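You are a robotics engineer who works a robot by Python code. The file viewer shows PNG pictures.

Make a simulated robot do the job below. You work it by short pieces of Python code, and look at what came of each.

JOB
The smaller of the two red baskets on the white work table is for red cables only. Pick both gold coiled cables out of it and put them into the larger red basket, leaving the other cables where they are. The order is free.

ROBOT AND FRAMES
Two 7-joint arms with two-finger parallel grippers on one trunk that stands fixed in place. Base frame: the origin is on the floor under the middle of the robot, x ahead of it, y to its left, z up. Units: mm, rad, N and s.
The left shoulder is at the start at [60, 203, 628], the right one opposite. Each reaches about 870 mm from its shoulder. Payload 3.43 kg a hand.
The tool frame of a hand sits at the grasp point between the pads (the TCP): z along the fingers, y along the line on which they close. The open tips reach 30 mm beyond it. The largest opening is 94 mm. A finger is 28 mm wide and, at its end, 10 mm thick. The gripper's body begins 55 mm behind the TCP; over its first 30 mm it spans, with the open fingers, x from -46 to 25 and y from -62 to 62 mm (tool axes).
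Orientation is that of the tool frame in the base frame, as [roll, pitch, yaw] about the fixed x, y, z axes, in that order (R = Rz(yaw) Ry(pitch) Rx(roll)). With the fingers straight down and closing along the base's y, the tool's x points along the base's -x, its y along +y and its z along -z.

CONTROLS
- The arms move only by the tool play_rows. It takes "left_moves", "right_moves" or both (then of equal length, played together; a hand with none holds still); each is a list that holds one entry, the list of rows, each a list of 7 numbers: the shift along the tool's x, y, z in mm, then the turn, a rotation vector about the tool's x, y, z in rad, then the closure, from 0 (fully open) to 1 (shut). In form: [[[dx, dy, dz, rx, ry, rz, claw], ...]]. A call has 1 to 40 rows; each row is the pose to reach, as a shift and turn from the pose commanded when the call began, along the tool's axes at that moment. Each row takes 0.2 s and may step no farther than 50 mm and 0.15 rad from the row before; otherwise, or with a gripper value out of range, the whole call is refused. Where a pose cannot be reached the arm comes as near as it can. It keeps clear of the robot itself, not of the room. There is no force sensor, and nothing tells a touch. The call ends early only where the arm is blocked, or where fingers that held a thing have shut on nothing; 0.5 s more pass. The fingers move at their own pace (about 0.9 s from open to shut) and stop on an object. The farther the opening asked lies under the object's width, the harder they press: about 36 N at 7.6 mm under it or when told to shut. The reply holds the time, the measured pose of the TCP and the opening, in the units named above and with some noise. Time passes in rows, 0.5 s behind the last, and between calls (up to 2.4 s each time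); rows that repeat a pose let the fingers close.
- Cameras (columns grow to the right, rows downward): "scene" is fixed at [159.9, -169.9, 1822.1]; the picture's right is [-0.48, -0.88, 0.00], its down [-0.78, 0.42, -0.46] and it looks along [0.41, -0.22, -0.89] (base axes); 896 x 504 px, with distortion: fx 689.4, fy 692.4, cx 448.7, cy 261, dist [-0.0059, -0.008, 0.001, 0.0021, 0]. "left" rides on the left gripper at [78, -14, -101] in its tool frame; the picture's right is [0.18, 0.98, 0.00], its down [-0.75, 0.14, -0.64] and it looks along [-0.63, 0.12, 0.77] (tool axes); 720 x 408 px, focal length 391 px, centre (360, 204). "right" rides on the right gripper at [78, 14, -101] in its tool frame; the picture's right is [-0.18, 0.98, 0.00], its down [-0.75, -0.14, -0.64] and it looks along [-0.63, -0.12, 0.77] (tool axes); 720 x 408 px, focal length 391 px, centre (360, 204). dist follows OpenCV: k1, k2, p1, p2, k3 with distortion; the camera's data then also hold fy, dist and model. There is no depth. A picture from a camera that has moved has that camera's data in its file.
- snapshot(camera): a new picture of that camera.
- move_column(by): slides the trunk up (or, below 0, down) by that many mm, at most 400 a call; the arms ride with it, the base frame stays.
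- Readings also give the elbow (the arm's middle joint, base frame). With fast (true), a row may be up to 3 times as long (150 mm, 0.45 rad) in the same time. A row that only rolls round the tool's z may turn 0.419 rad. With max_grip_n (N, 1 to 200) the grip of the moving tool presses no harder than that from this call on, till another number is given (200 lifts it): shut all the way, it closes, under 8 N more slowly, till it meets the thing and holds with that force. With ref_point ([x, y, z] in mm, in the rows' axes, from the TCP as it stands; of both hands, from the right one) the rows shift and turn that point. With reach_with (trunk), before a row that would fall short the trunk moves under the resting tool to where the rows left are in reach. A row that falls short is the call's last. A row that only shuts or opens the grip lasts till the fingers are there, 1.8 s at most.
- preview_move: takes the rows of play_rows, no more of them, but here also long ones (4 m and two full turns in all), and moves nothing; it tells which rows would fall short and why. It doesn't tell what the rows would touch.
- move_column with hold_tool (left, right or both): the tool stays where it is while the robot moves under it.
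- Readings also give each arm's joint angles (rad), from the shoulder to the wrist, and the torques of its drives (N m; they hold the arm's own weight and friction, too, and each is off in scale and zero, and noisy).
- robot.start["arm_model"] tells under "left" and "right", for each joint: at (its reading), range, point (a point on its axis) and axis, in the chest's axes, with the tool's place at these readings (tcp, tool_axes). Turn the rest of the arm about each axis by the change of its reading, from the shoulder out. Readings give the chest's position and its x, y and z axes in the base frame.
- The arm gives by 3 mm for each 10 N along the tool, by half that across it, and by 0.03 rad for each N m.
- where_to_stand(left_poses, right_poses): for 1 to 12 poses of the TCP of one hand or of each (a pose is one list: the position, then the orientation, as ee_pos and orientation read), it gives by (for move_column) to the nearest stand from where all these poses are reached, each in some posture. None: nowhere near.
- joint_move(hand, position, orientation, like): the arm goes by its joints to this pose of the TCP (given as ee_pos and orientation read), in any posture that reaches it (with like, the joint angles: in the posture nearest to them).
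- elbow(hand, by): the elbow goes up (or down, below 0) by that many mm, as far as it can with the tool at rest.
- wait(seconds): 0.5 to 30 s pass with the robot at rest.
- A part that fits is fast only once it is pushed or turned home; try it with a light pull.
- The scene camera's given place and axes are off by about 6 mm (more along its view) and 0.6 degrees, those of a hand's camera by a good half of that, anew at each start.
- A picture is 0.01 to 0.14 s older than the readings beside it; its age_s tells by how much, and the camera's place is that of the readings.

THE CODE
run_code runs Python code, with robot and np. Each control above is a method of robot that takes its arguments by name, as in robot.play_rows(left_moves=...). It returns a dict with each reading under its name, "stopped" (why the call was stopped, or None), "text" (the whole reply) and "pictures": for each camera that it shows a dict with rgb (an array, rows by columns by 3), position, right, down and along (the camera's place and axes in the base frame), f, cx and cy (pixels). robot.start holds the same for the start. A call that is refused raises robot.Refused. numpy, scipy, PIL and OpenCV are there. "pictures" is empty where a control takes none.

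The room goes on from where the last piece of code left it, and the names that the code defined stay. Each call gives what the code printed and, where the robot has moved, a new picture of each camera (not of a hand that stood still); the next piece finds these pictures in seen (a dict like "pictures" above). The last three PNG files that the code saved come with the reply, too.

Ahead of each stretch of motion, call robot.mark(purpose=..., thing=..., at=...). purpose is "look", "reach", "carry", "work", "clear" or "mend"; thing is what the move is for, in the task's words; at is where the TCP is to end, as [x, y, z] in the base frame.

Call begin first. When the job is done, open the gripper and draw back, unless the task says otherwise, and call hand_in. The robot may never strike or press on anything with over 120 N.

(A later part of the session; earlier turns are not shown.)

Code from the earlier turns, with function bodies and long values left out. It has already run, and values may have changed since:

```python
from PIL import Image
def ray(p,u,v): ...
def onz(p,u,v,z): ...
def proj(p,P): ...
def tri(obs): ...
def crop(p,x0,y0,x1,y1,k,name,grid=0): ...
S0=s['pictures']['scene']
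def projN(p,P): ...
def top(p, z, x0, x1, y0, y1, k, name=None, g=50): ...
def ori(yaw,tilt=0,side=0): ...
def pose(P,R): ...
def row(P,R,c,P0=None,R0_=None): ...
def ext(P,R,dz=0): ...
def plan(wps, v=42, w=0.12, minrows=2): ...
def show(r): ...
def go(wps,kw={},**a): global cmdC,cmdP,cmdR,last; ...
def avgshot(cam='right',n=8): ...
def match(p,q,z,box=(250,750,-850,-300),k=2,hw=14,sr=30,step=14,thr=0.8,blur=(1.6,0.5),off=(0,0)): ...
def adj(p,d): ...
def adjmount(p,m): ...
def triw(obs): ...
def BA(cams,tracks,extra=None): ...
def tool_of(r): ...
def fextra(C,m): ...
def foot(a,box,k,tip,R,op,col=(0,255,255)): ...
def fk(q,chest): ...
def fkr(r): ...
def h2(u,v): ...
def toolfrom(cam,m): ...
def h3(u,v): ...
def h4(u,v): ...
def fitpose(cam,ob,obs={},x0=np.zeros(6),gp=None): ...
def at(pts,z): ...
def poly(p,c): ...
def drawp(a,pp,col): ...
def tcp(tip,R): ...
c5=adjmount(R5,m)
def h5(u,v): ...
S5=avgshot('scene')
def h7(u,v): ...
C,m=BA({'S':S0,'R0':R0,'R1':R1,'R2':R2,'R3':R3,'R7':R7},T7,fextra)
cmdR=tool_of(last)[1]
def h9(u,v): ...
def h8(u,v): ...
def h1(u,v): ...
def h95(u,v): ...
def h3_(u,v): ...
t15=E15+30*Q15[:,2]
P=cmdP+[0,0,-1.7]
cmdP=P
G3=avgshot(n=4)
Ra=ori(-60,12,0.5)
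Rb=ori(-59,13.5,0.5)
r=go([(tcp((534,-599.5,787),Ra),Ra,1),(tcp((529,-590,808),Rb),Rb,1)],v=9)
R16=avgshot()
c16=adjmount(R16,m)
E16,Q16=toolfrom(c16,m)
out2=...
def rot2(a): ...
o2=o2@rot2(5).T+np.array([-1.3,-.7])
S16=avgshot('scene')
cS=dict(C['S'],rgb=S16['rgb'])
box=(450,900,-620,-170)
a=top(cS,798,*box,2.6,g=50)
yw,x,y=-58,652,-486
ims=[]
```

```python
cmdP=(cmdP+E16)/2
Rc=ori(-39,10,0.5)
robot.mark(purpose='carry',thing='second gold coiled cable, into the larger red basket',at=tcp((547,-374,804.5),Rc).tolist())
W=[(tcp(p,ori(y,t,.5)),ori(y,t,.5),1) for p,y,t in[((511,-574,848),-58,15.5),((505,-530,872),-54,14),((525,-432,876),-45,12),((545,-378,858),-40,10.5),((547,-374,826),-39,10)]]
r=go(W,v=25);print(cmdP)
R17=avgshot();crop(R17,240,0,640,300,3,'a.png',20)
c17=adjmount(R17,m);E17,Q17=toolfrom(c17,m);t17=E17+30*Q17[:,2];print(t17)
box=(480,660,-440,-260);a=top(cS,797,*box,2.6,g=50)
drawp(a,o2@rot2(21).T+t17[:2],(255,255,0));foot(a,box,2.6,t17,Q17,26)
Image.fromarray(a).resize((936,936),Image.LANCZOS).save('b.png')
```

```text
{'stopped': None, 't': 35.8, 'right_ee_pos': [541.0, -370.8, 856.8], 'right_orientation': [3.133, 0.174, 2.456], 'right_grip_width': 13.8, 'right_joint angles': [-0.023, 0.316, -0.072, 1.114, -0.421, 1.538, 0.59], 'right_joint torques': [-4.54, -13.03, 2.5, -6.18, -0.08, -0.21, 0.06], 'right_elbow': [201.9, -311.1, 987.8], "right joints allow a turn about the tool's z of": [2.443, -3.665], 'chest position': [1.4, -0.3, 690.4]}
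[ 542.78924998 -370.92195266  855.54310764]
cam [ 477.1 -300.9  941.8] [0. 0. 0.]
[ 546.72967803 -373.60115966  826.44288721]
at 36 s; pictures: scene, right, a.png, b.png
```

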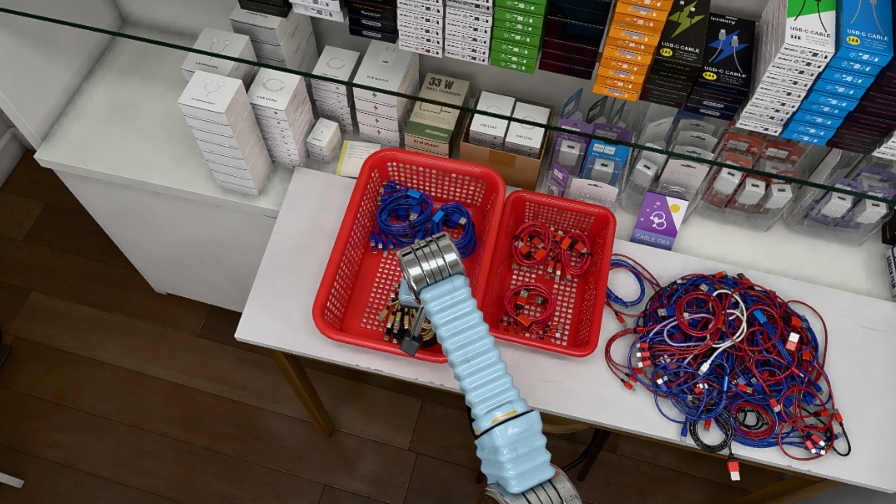

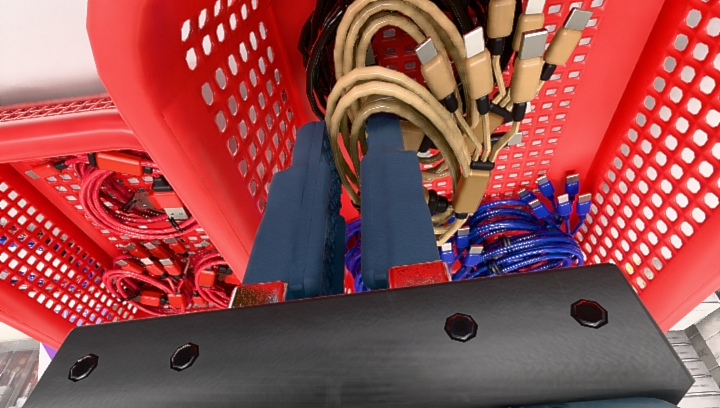

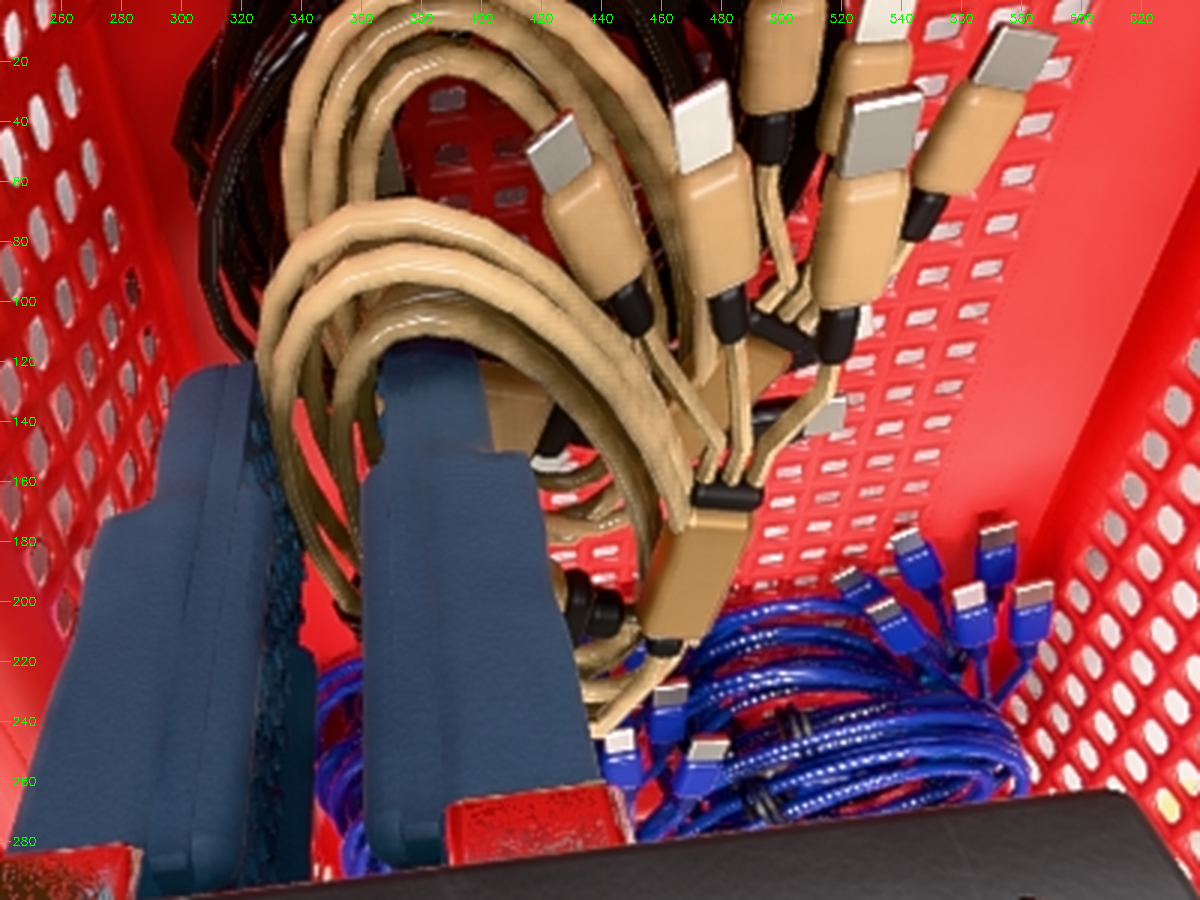

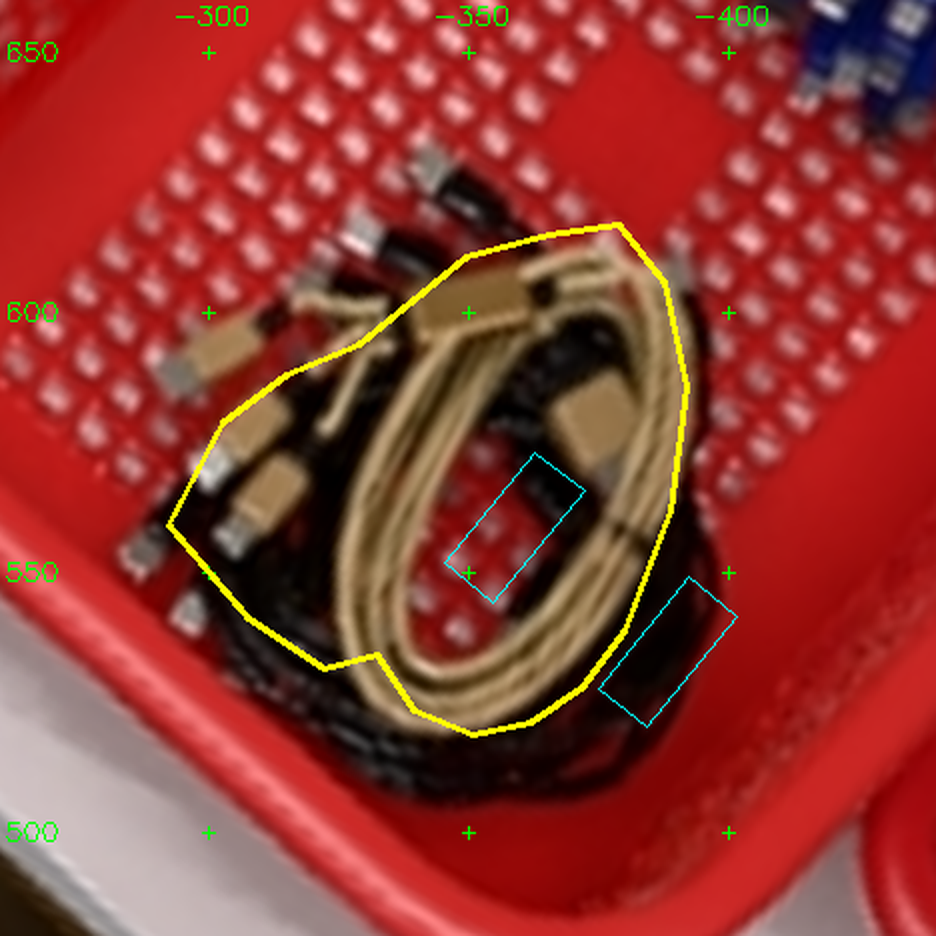

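```python
r=go([(cmdP+[0,0.5,-22.5],Rc,1)],v=10)
robot.mark(purpose='clear',thing='second gold coiled cable, now in the larger red basket',at=[430,-235,920])
r=robot.play_rows(right_moves=[[[0,0,0,0,0,0,0.73]]]);cmdC=0.73;show(r)
R18=avgshot();crop(R18,240,0,640,300,3,'a.png',20)
```

```text
{'stopped': None, 't': 36.9, 'right_ee_pos': [540.6, -368.6, 832.6], 'right_orientation': [3.135, 0.174, 2.456], 'right_grip_width': 13.8, 'right_joint angles': [-0.016, 0.3, -0.077, 1.213, -0.421, 1.457, 0.613], 'right_joint torques': [-4.3, -12.99, 2.54, -6.6, -0.05, -0.23, 0.01], 'right_elbow': [197.2, -311.8, 991.8], "right joints allow a turn about the tool's z of": [2.443, -3.665], 'chest position': [1.5, -0.4, 690.4]}
{'stopped': None, 't': 37.5, 'right_ee_pos': [541.1, -369.3, 831.7], 'right_orientation': [3.133, 0.174, 2.456], 'right_grip_width': 25.8, 'right_joint angles': [-0.012, 0.3, -0.077, 1.211, -0.421, 1.457, 0.611], 'right_joint torques': [-4.58, -12.79, 2.51, -6.4, -0.1, -0.3, 0.01], 'right_elbow': [195.6, -314.8, 987.4], "right joints allow a turn about the tool's z of": [2.443, -3.665], 'chest position': [1.4, -0.4, 690.4]}
cam [ 476.9 -298.8  917.5] [0. 0. 0.]
at 38 s; pictures: scene, right, a.png
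```

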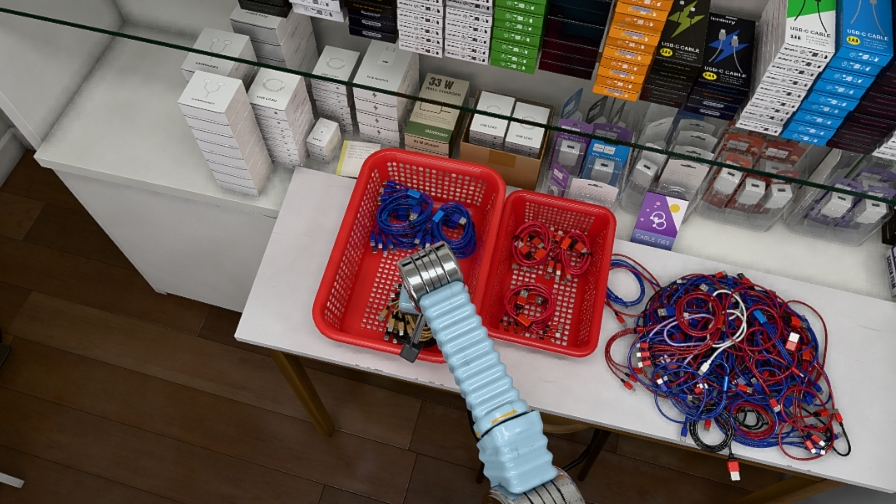

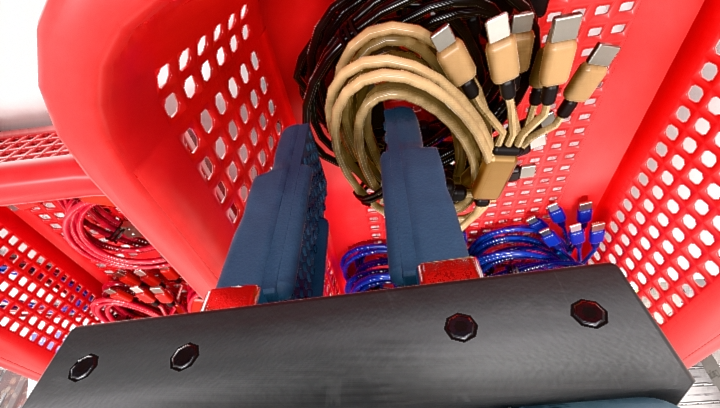

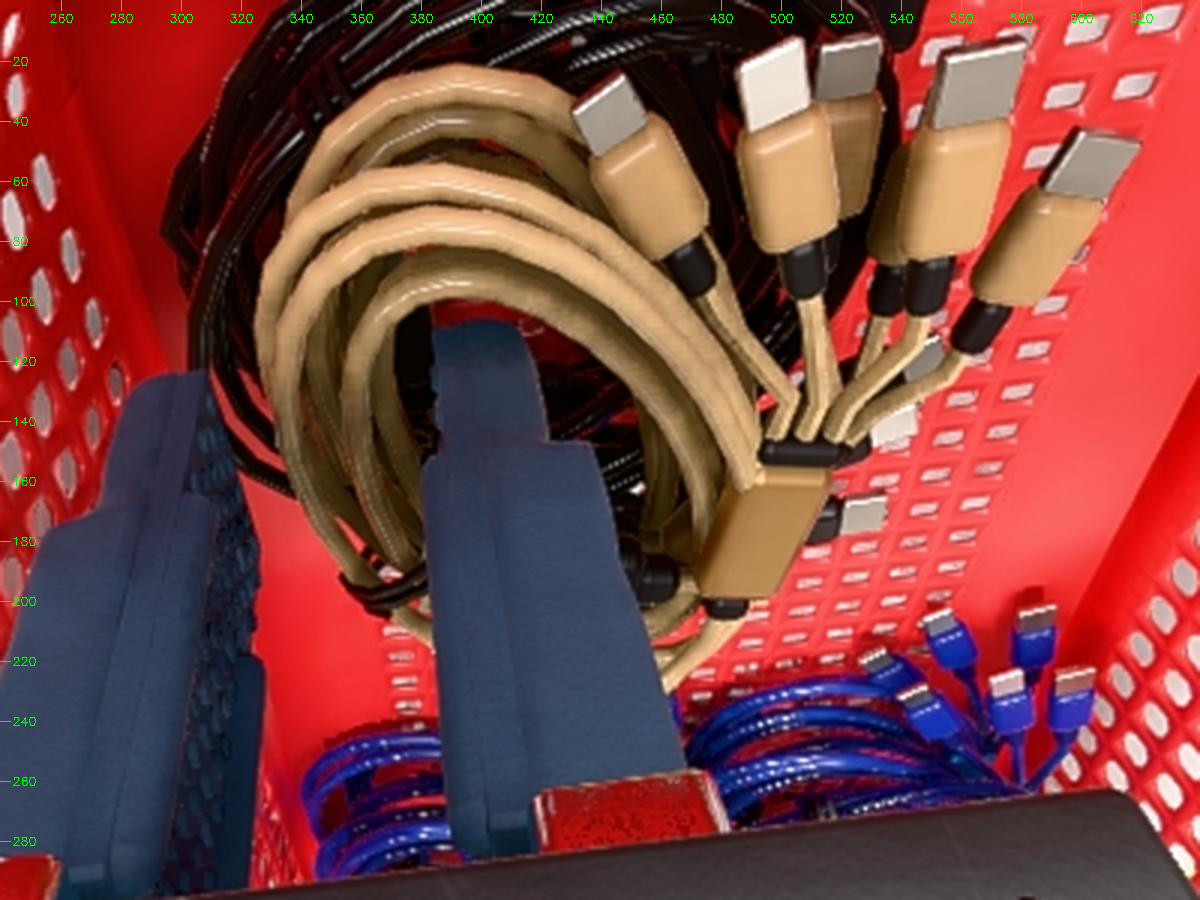

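```python
robot.mark(purpose='clear',thing='the gold cables and both baskets',at=[420,-235,920])
r=go([(cmdP+[-1,1,30],Rc,.73),(cmdP+[-10,9,66],ori(-37,9),.70),((480,-305,918),ori(-24,5),.3),((420,-235,920),ori(-8,0),0.)],v=30)
SF=avgshot('scene')
a=np.hstack([S0['rgb'][135:375,300:630],SF['rgb'][135:375,300:630]]);Image.fromarray(a).resize((660*2+330,600),Image.LANCZOS).save('a.png')
cF=dict(C['S'],rgb=SF['rgb']);bx=(340,700,-760,-390)
Image.fromarray(np.hstack([top(dict(C['S'],rgb=S5['rgb']),772,*bx,2),top(cF,772,*bx,2)])).save('b.png')
crop(SF,355,260,475,365,8,'c.png')
```

```text
{'stopped': None, 't': 40.0, 'right_ee_pos': [419.5, -233.4, 919.7], 'right_orientation': [3.141, 0.001, 3.004], 'right_grip_width': 91.4, 'right_joint angles': [-0.239, 0.093, 0.098, 1.34, -0.351, 1.812, 0.408], 'right_joint torques': [-2.56, -6.87, 2.74, -6.09, -0.01, 0.02, 0.05], 'right_elbow': [126.1, -303.3, 1016.5], "right joints allow a turn about the tool's z of": [2.618, -3.316], 'chest position': [1.2, -0.2, 690.4]}
cam [ 159.9 -169.9 1822.1] [0. 0. 0.]
at 40 s; pictures: scene, right, a.png, b.png, c.png
```

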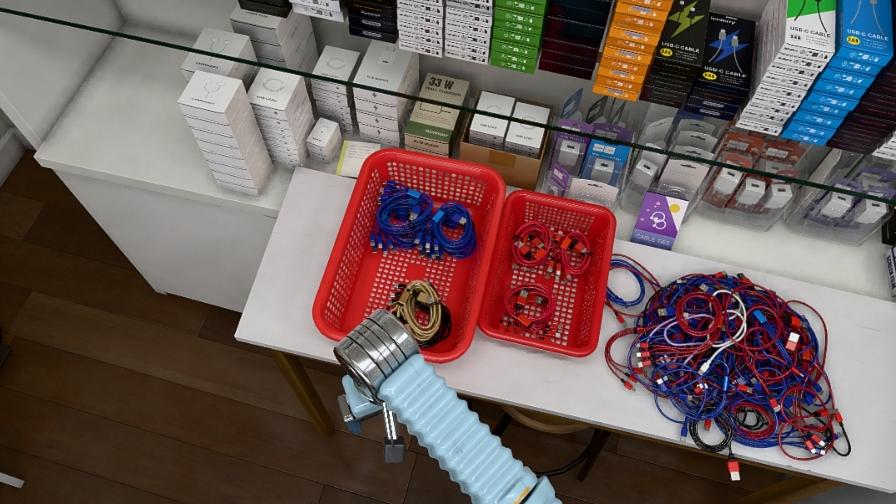

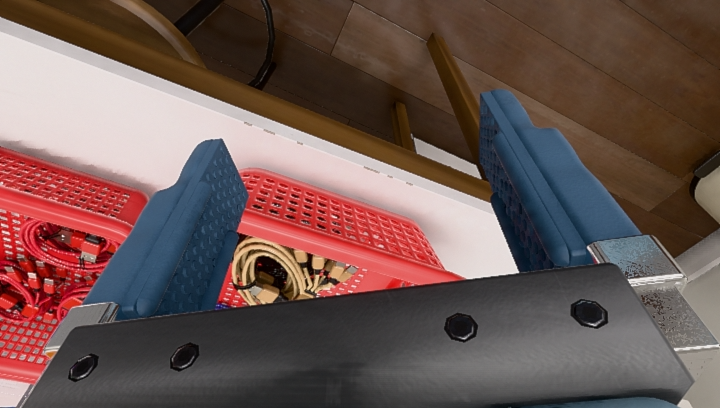

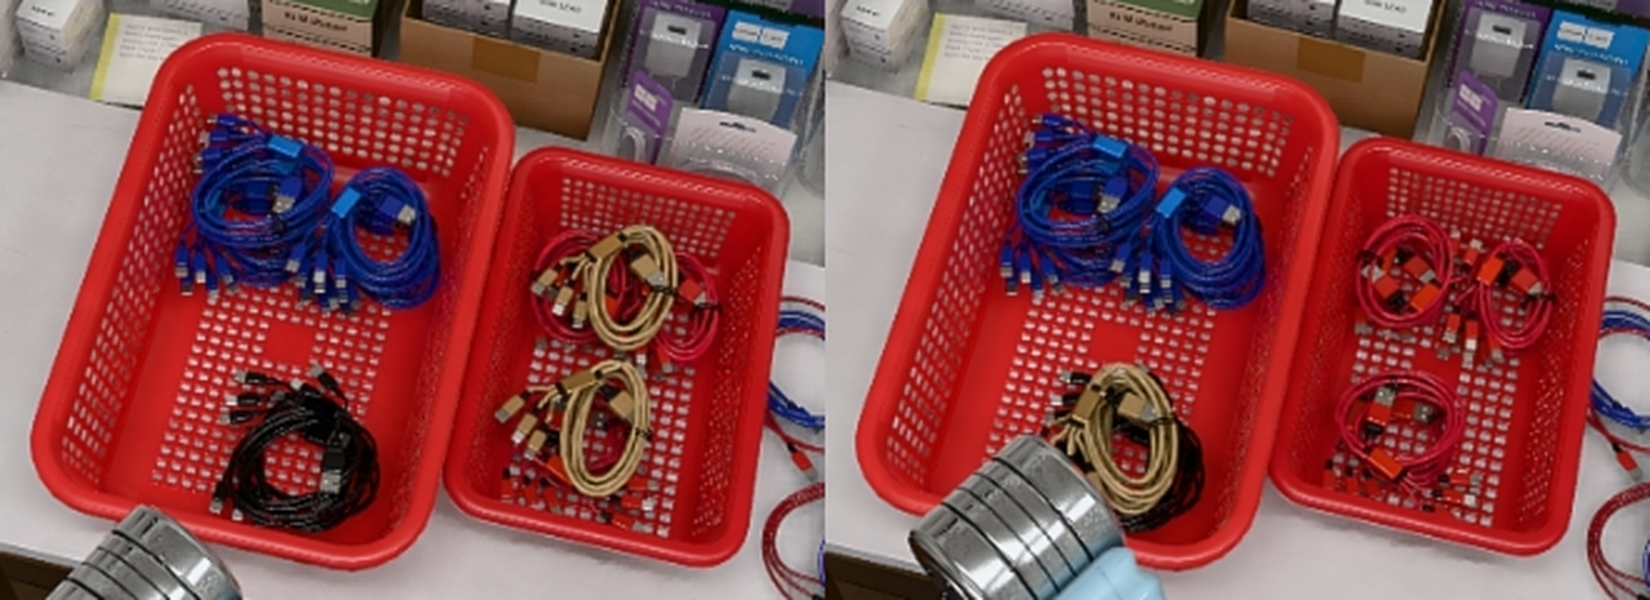

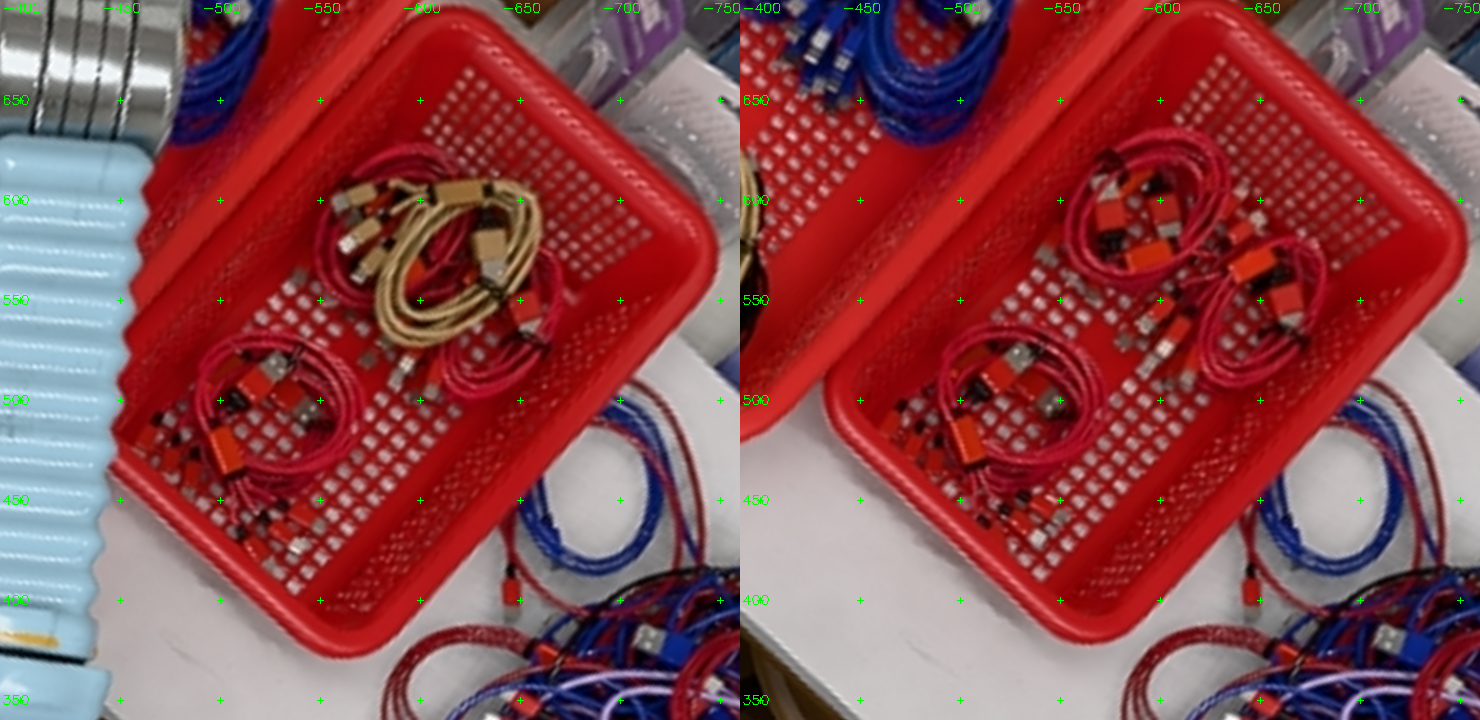

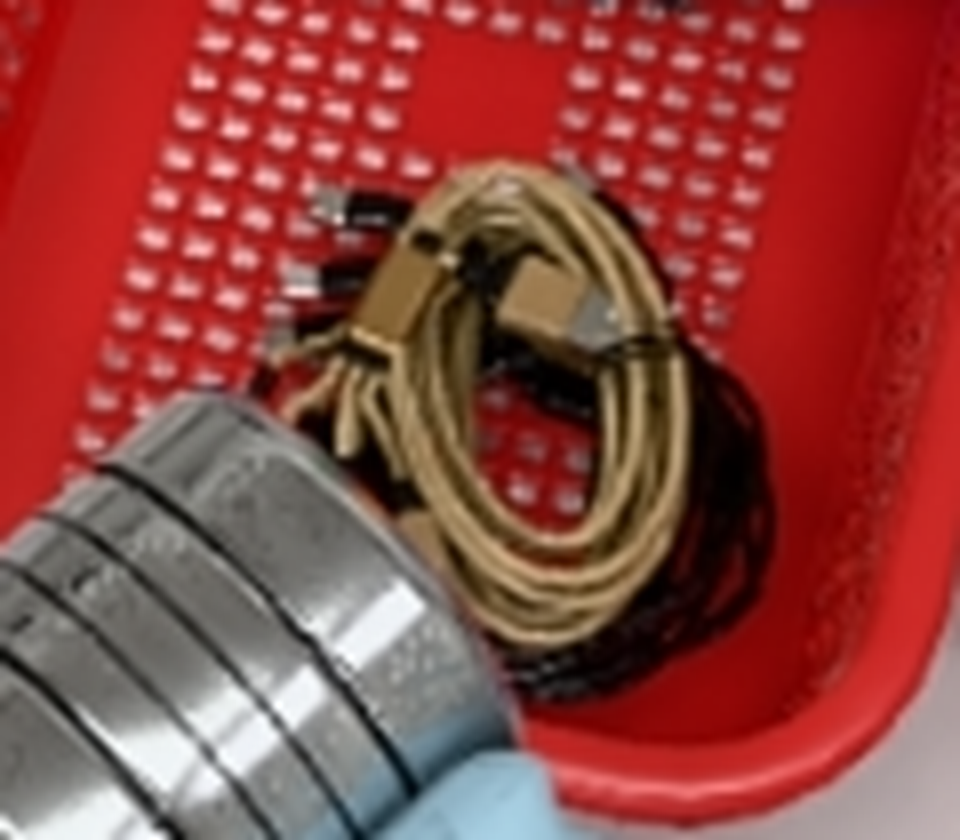

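Request:
hand_in()

```text
Handed in.
```

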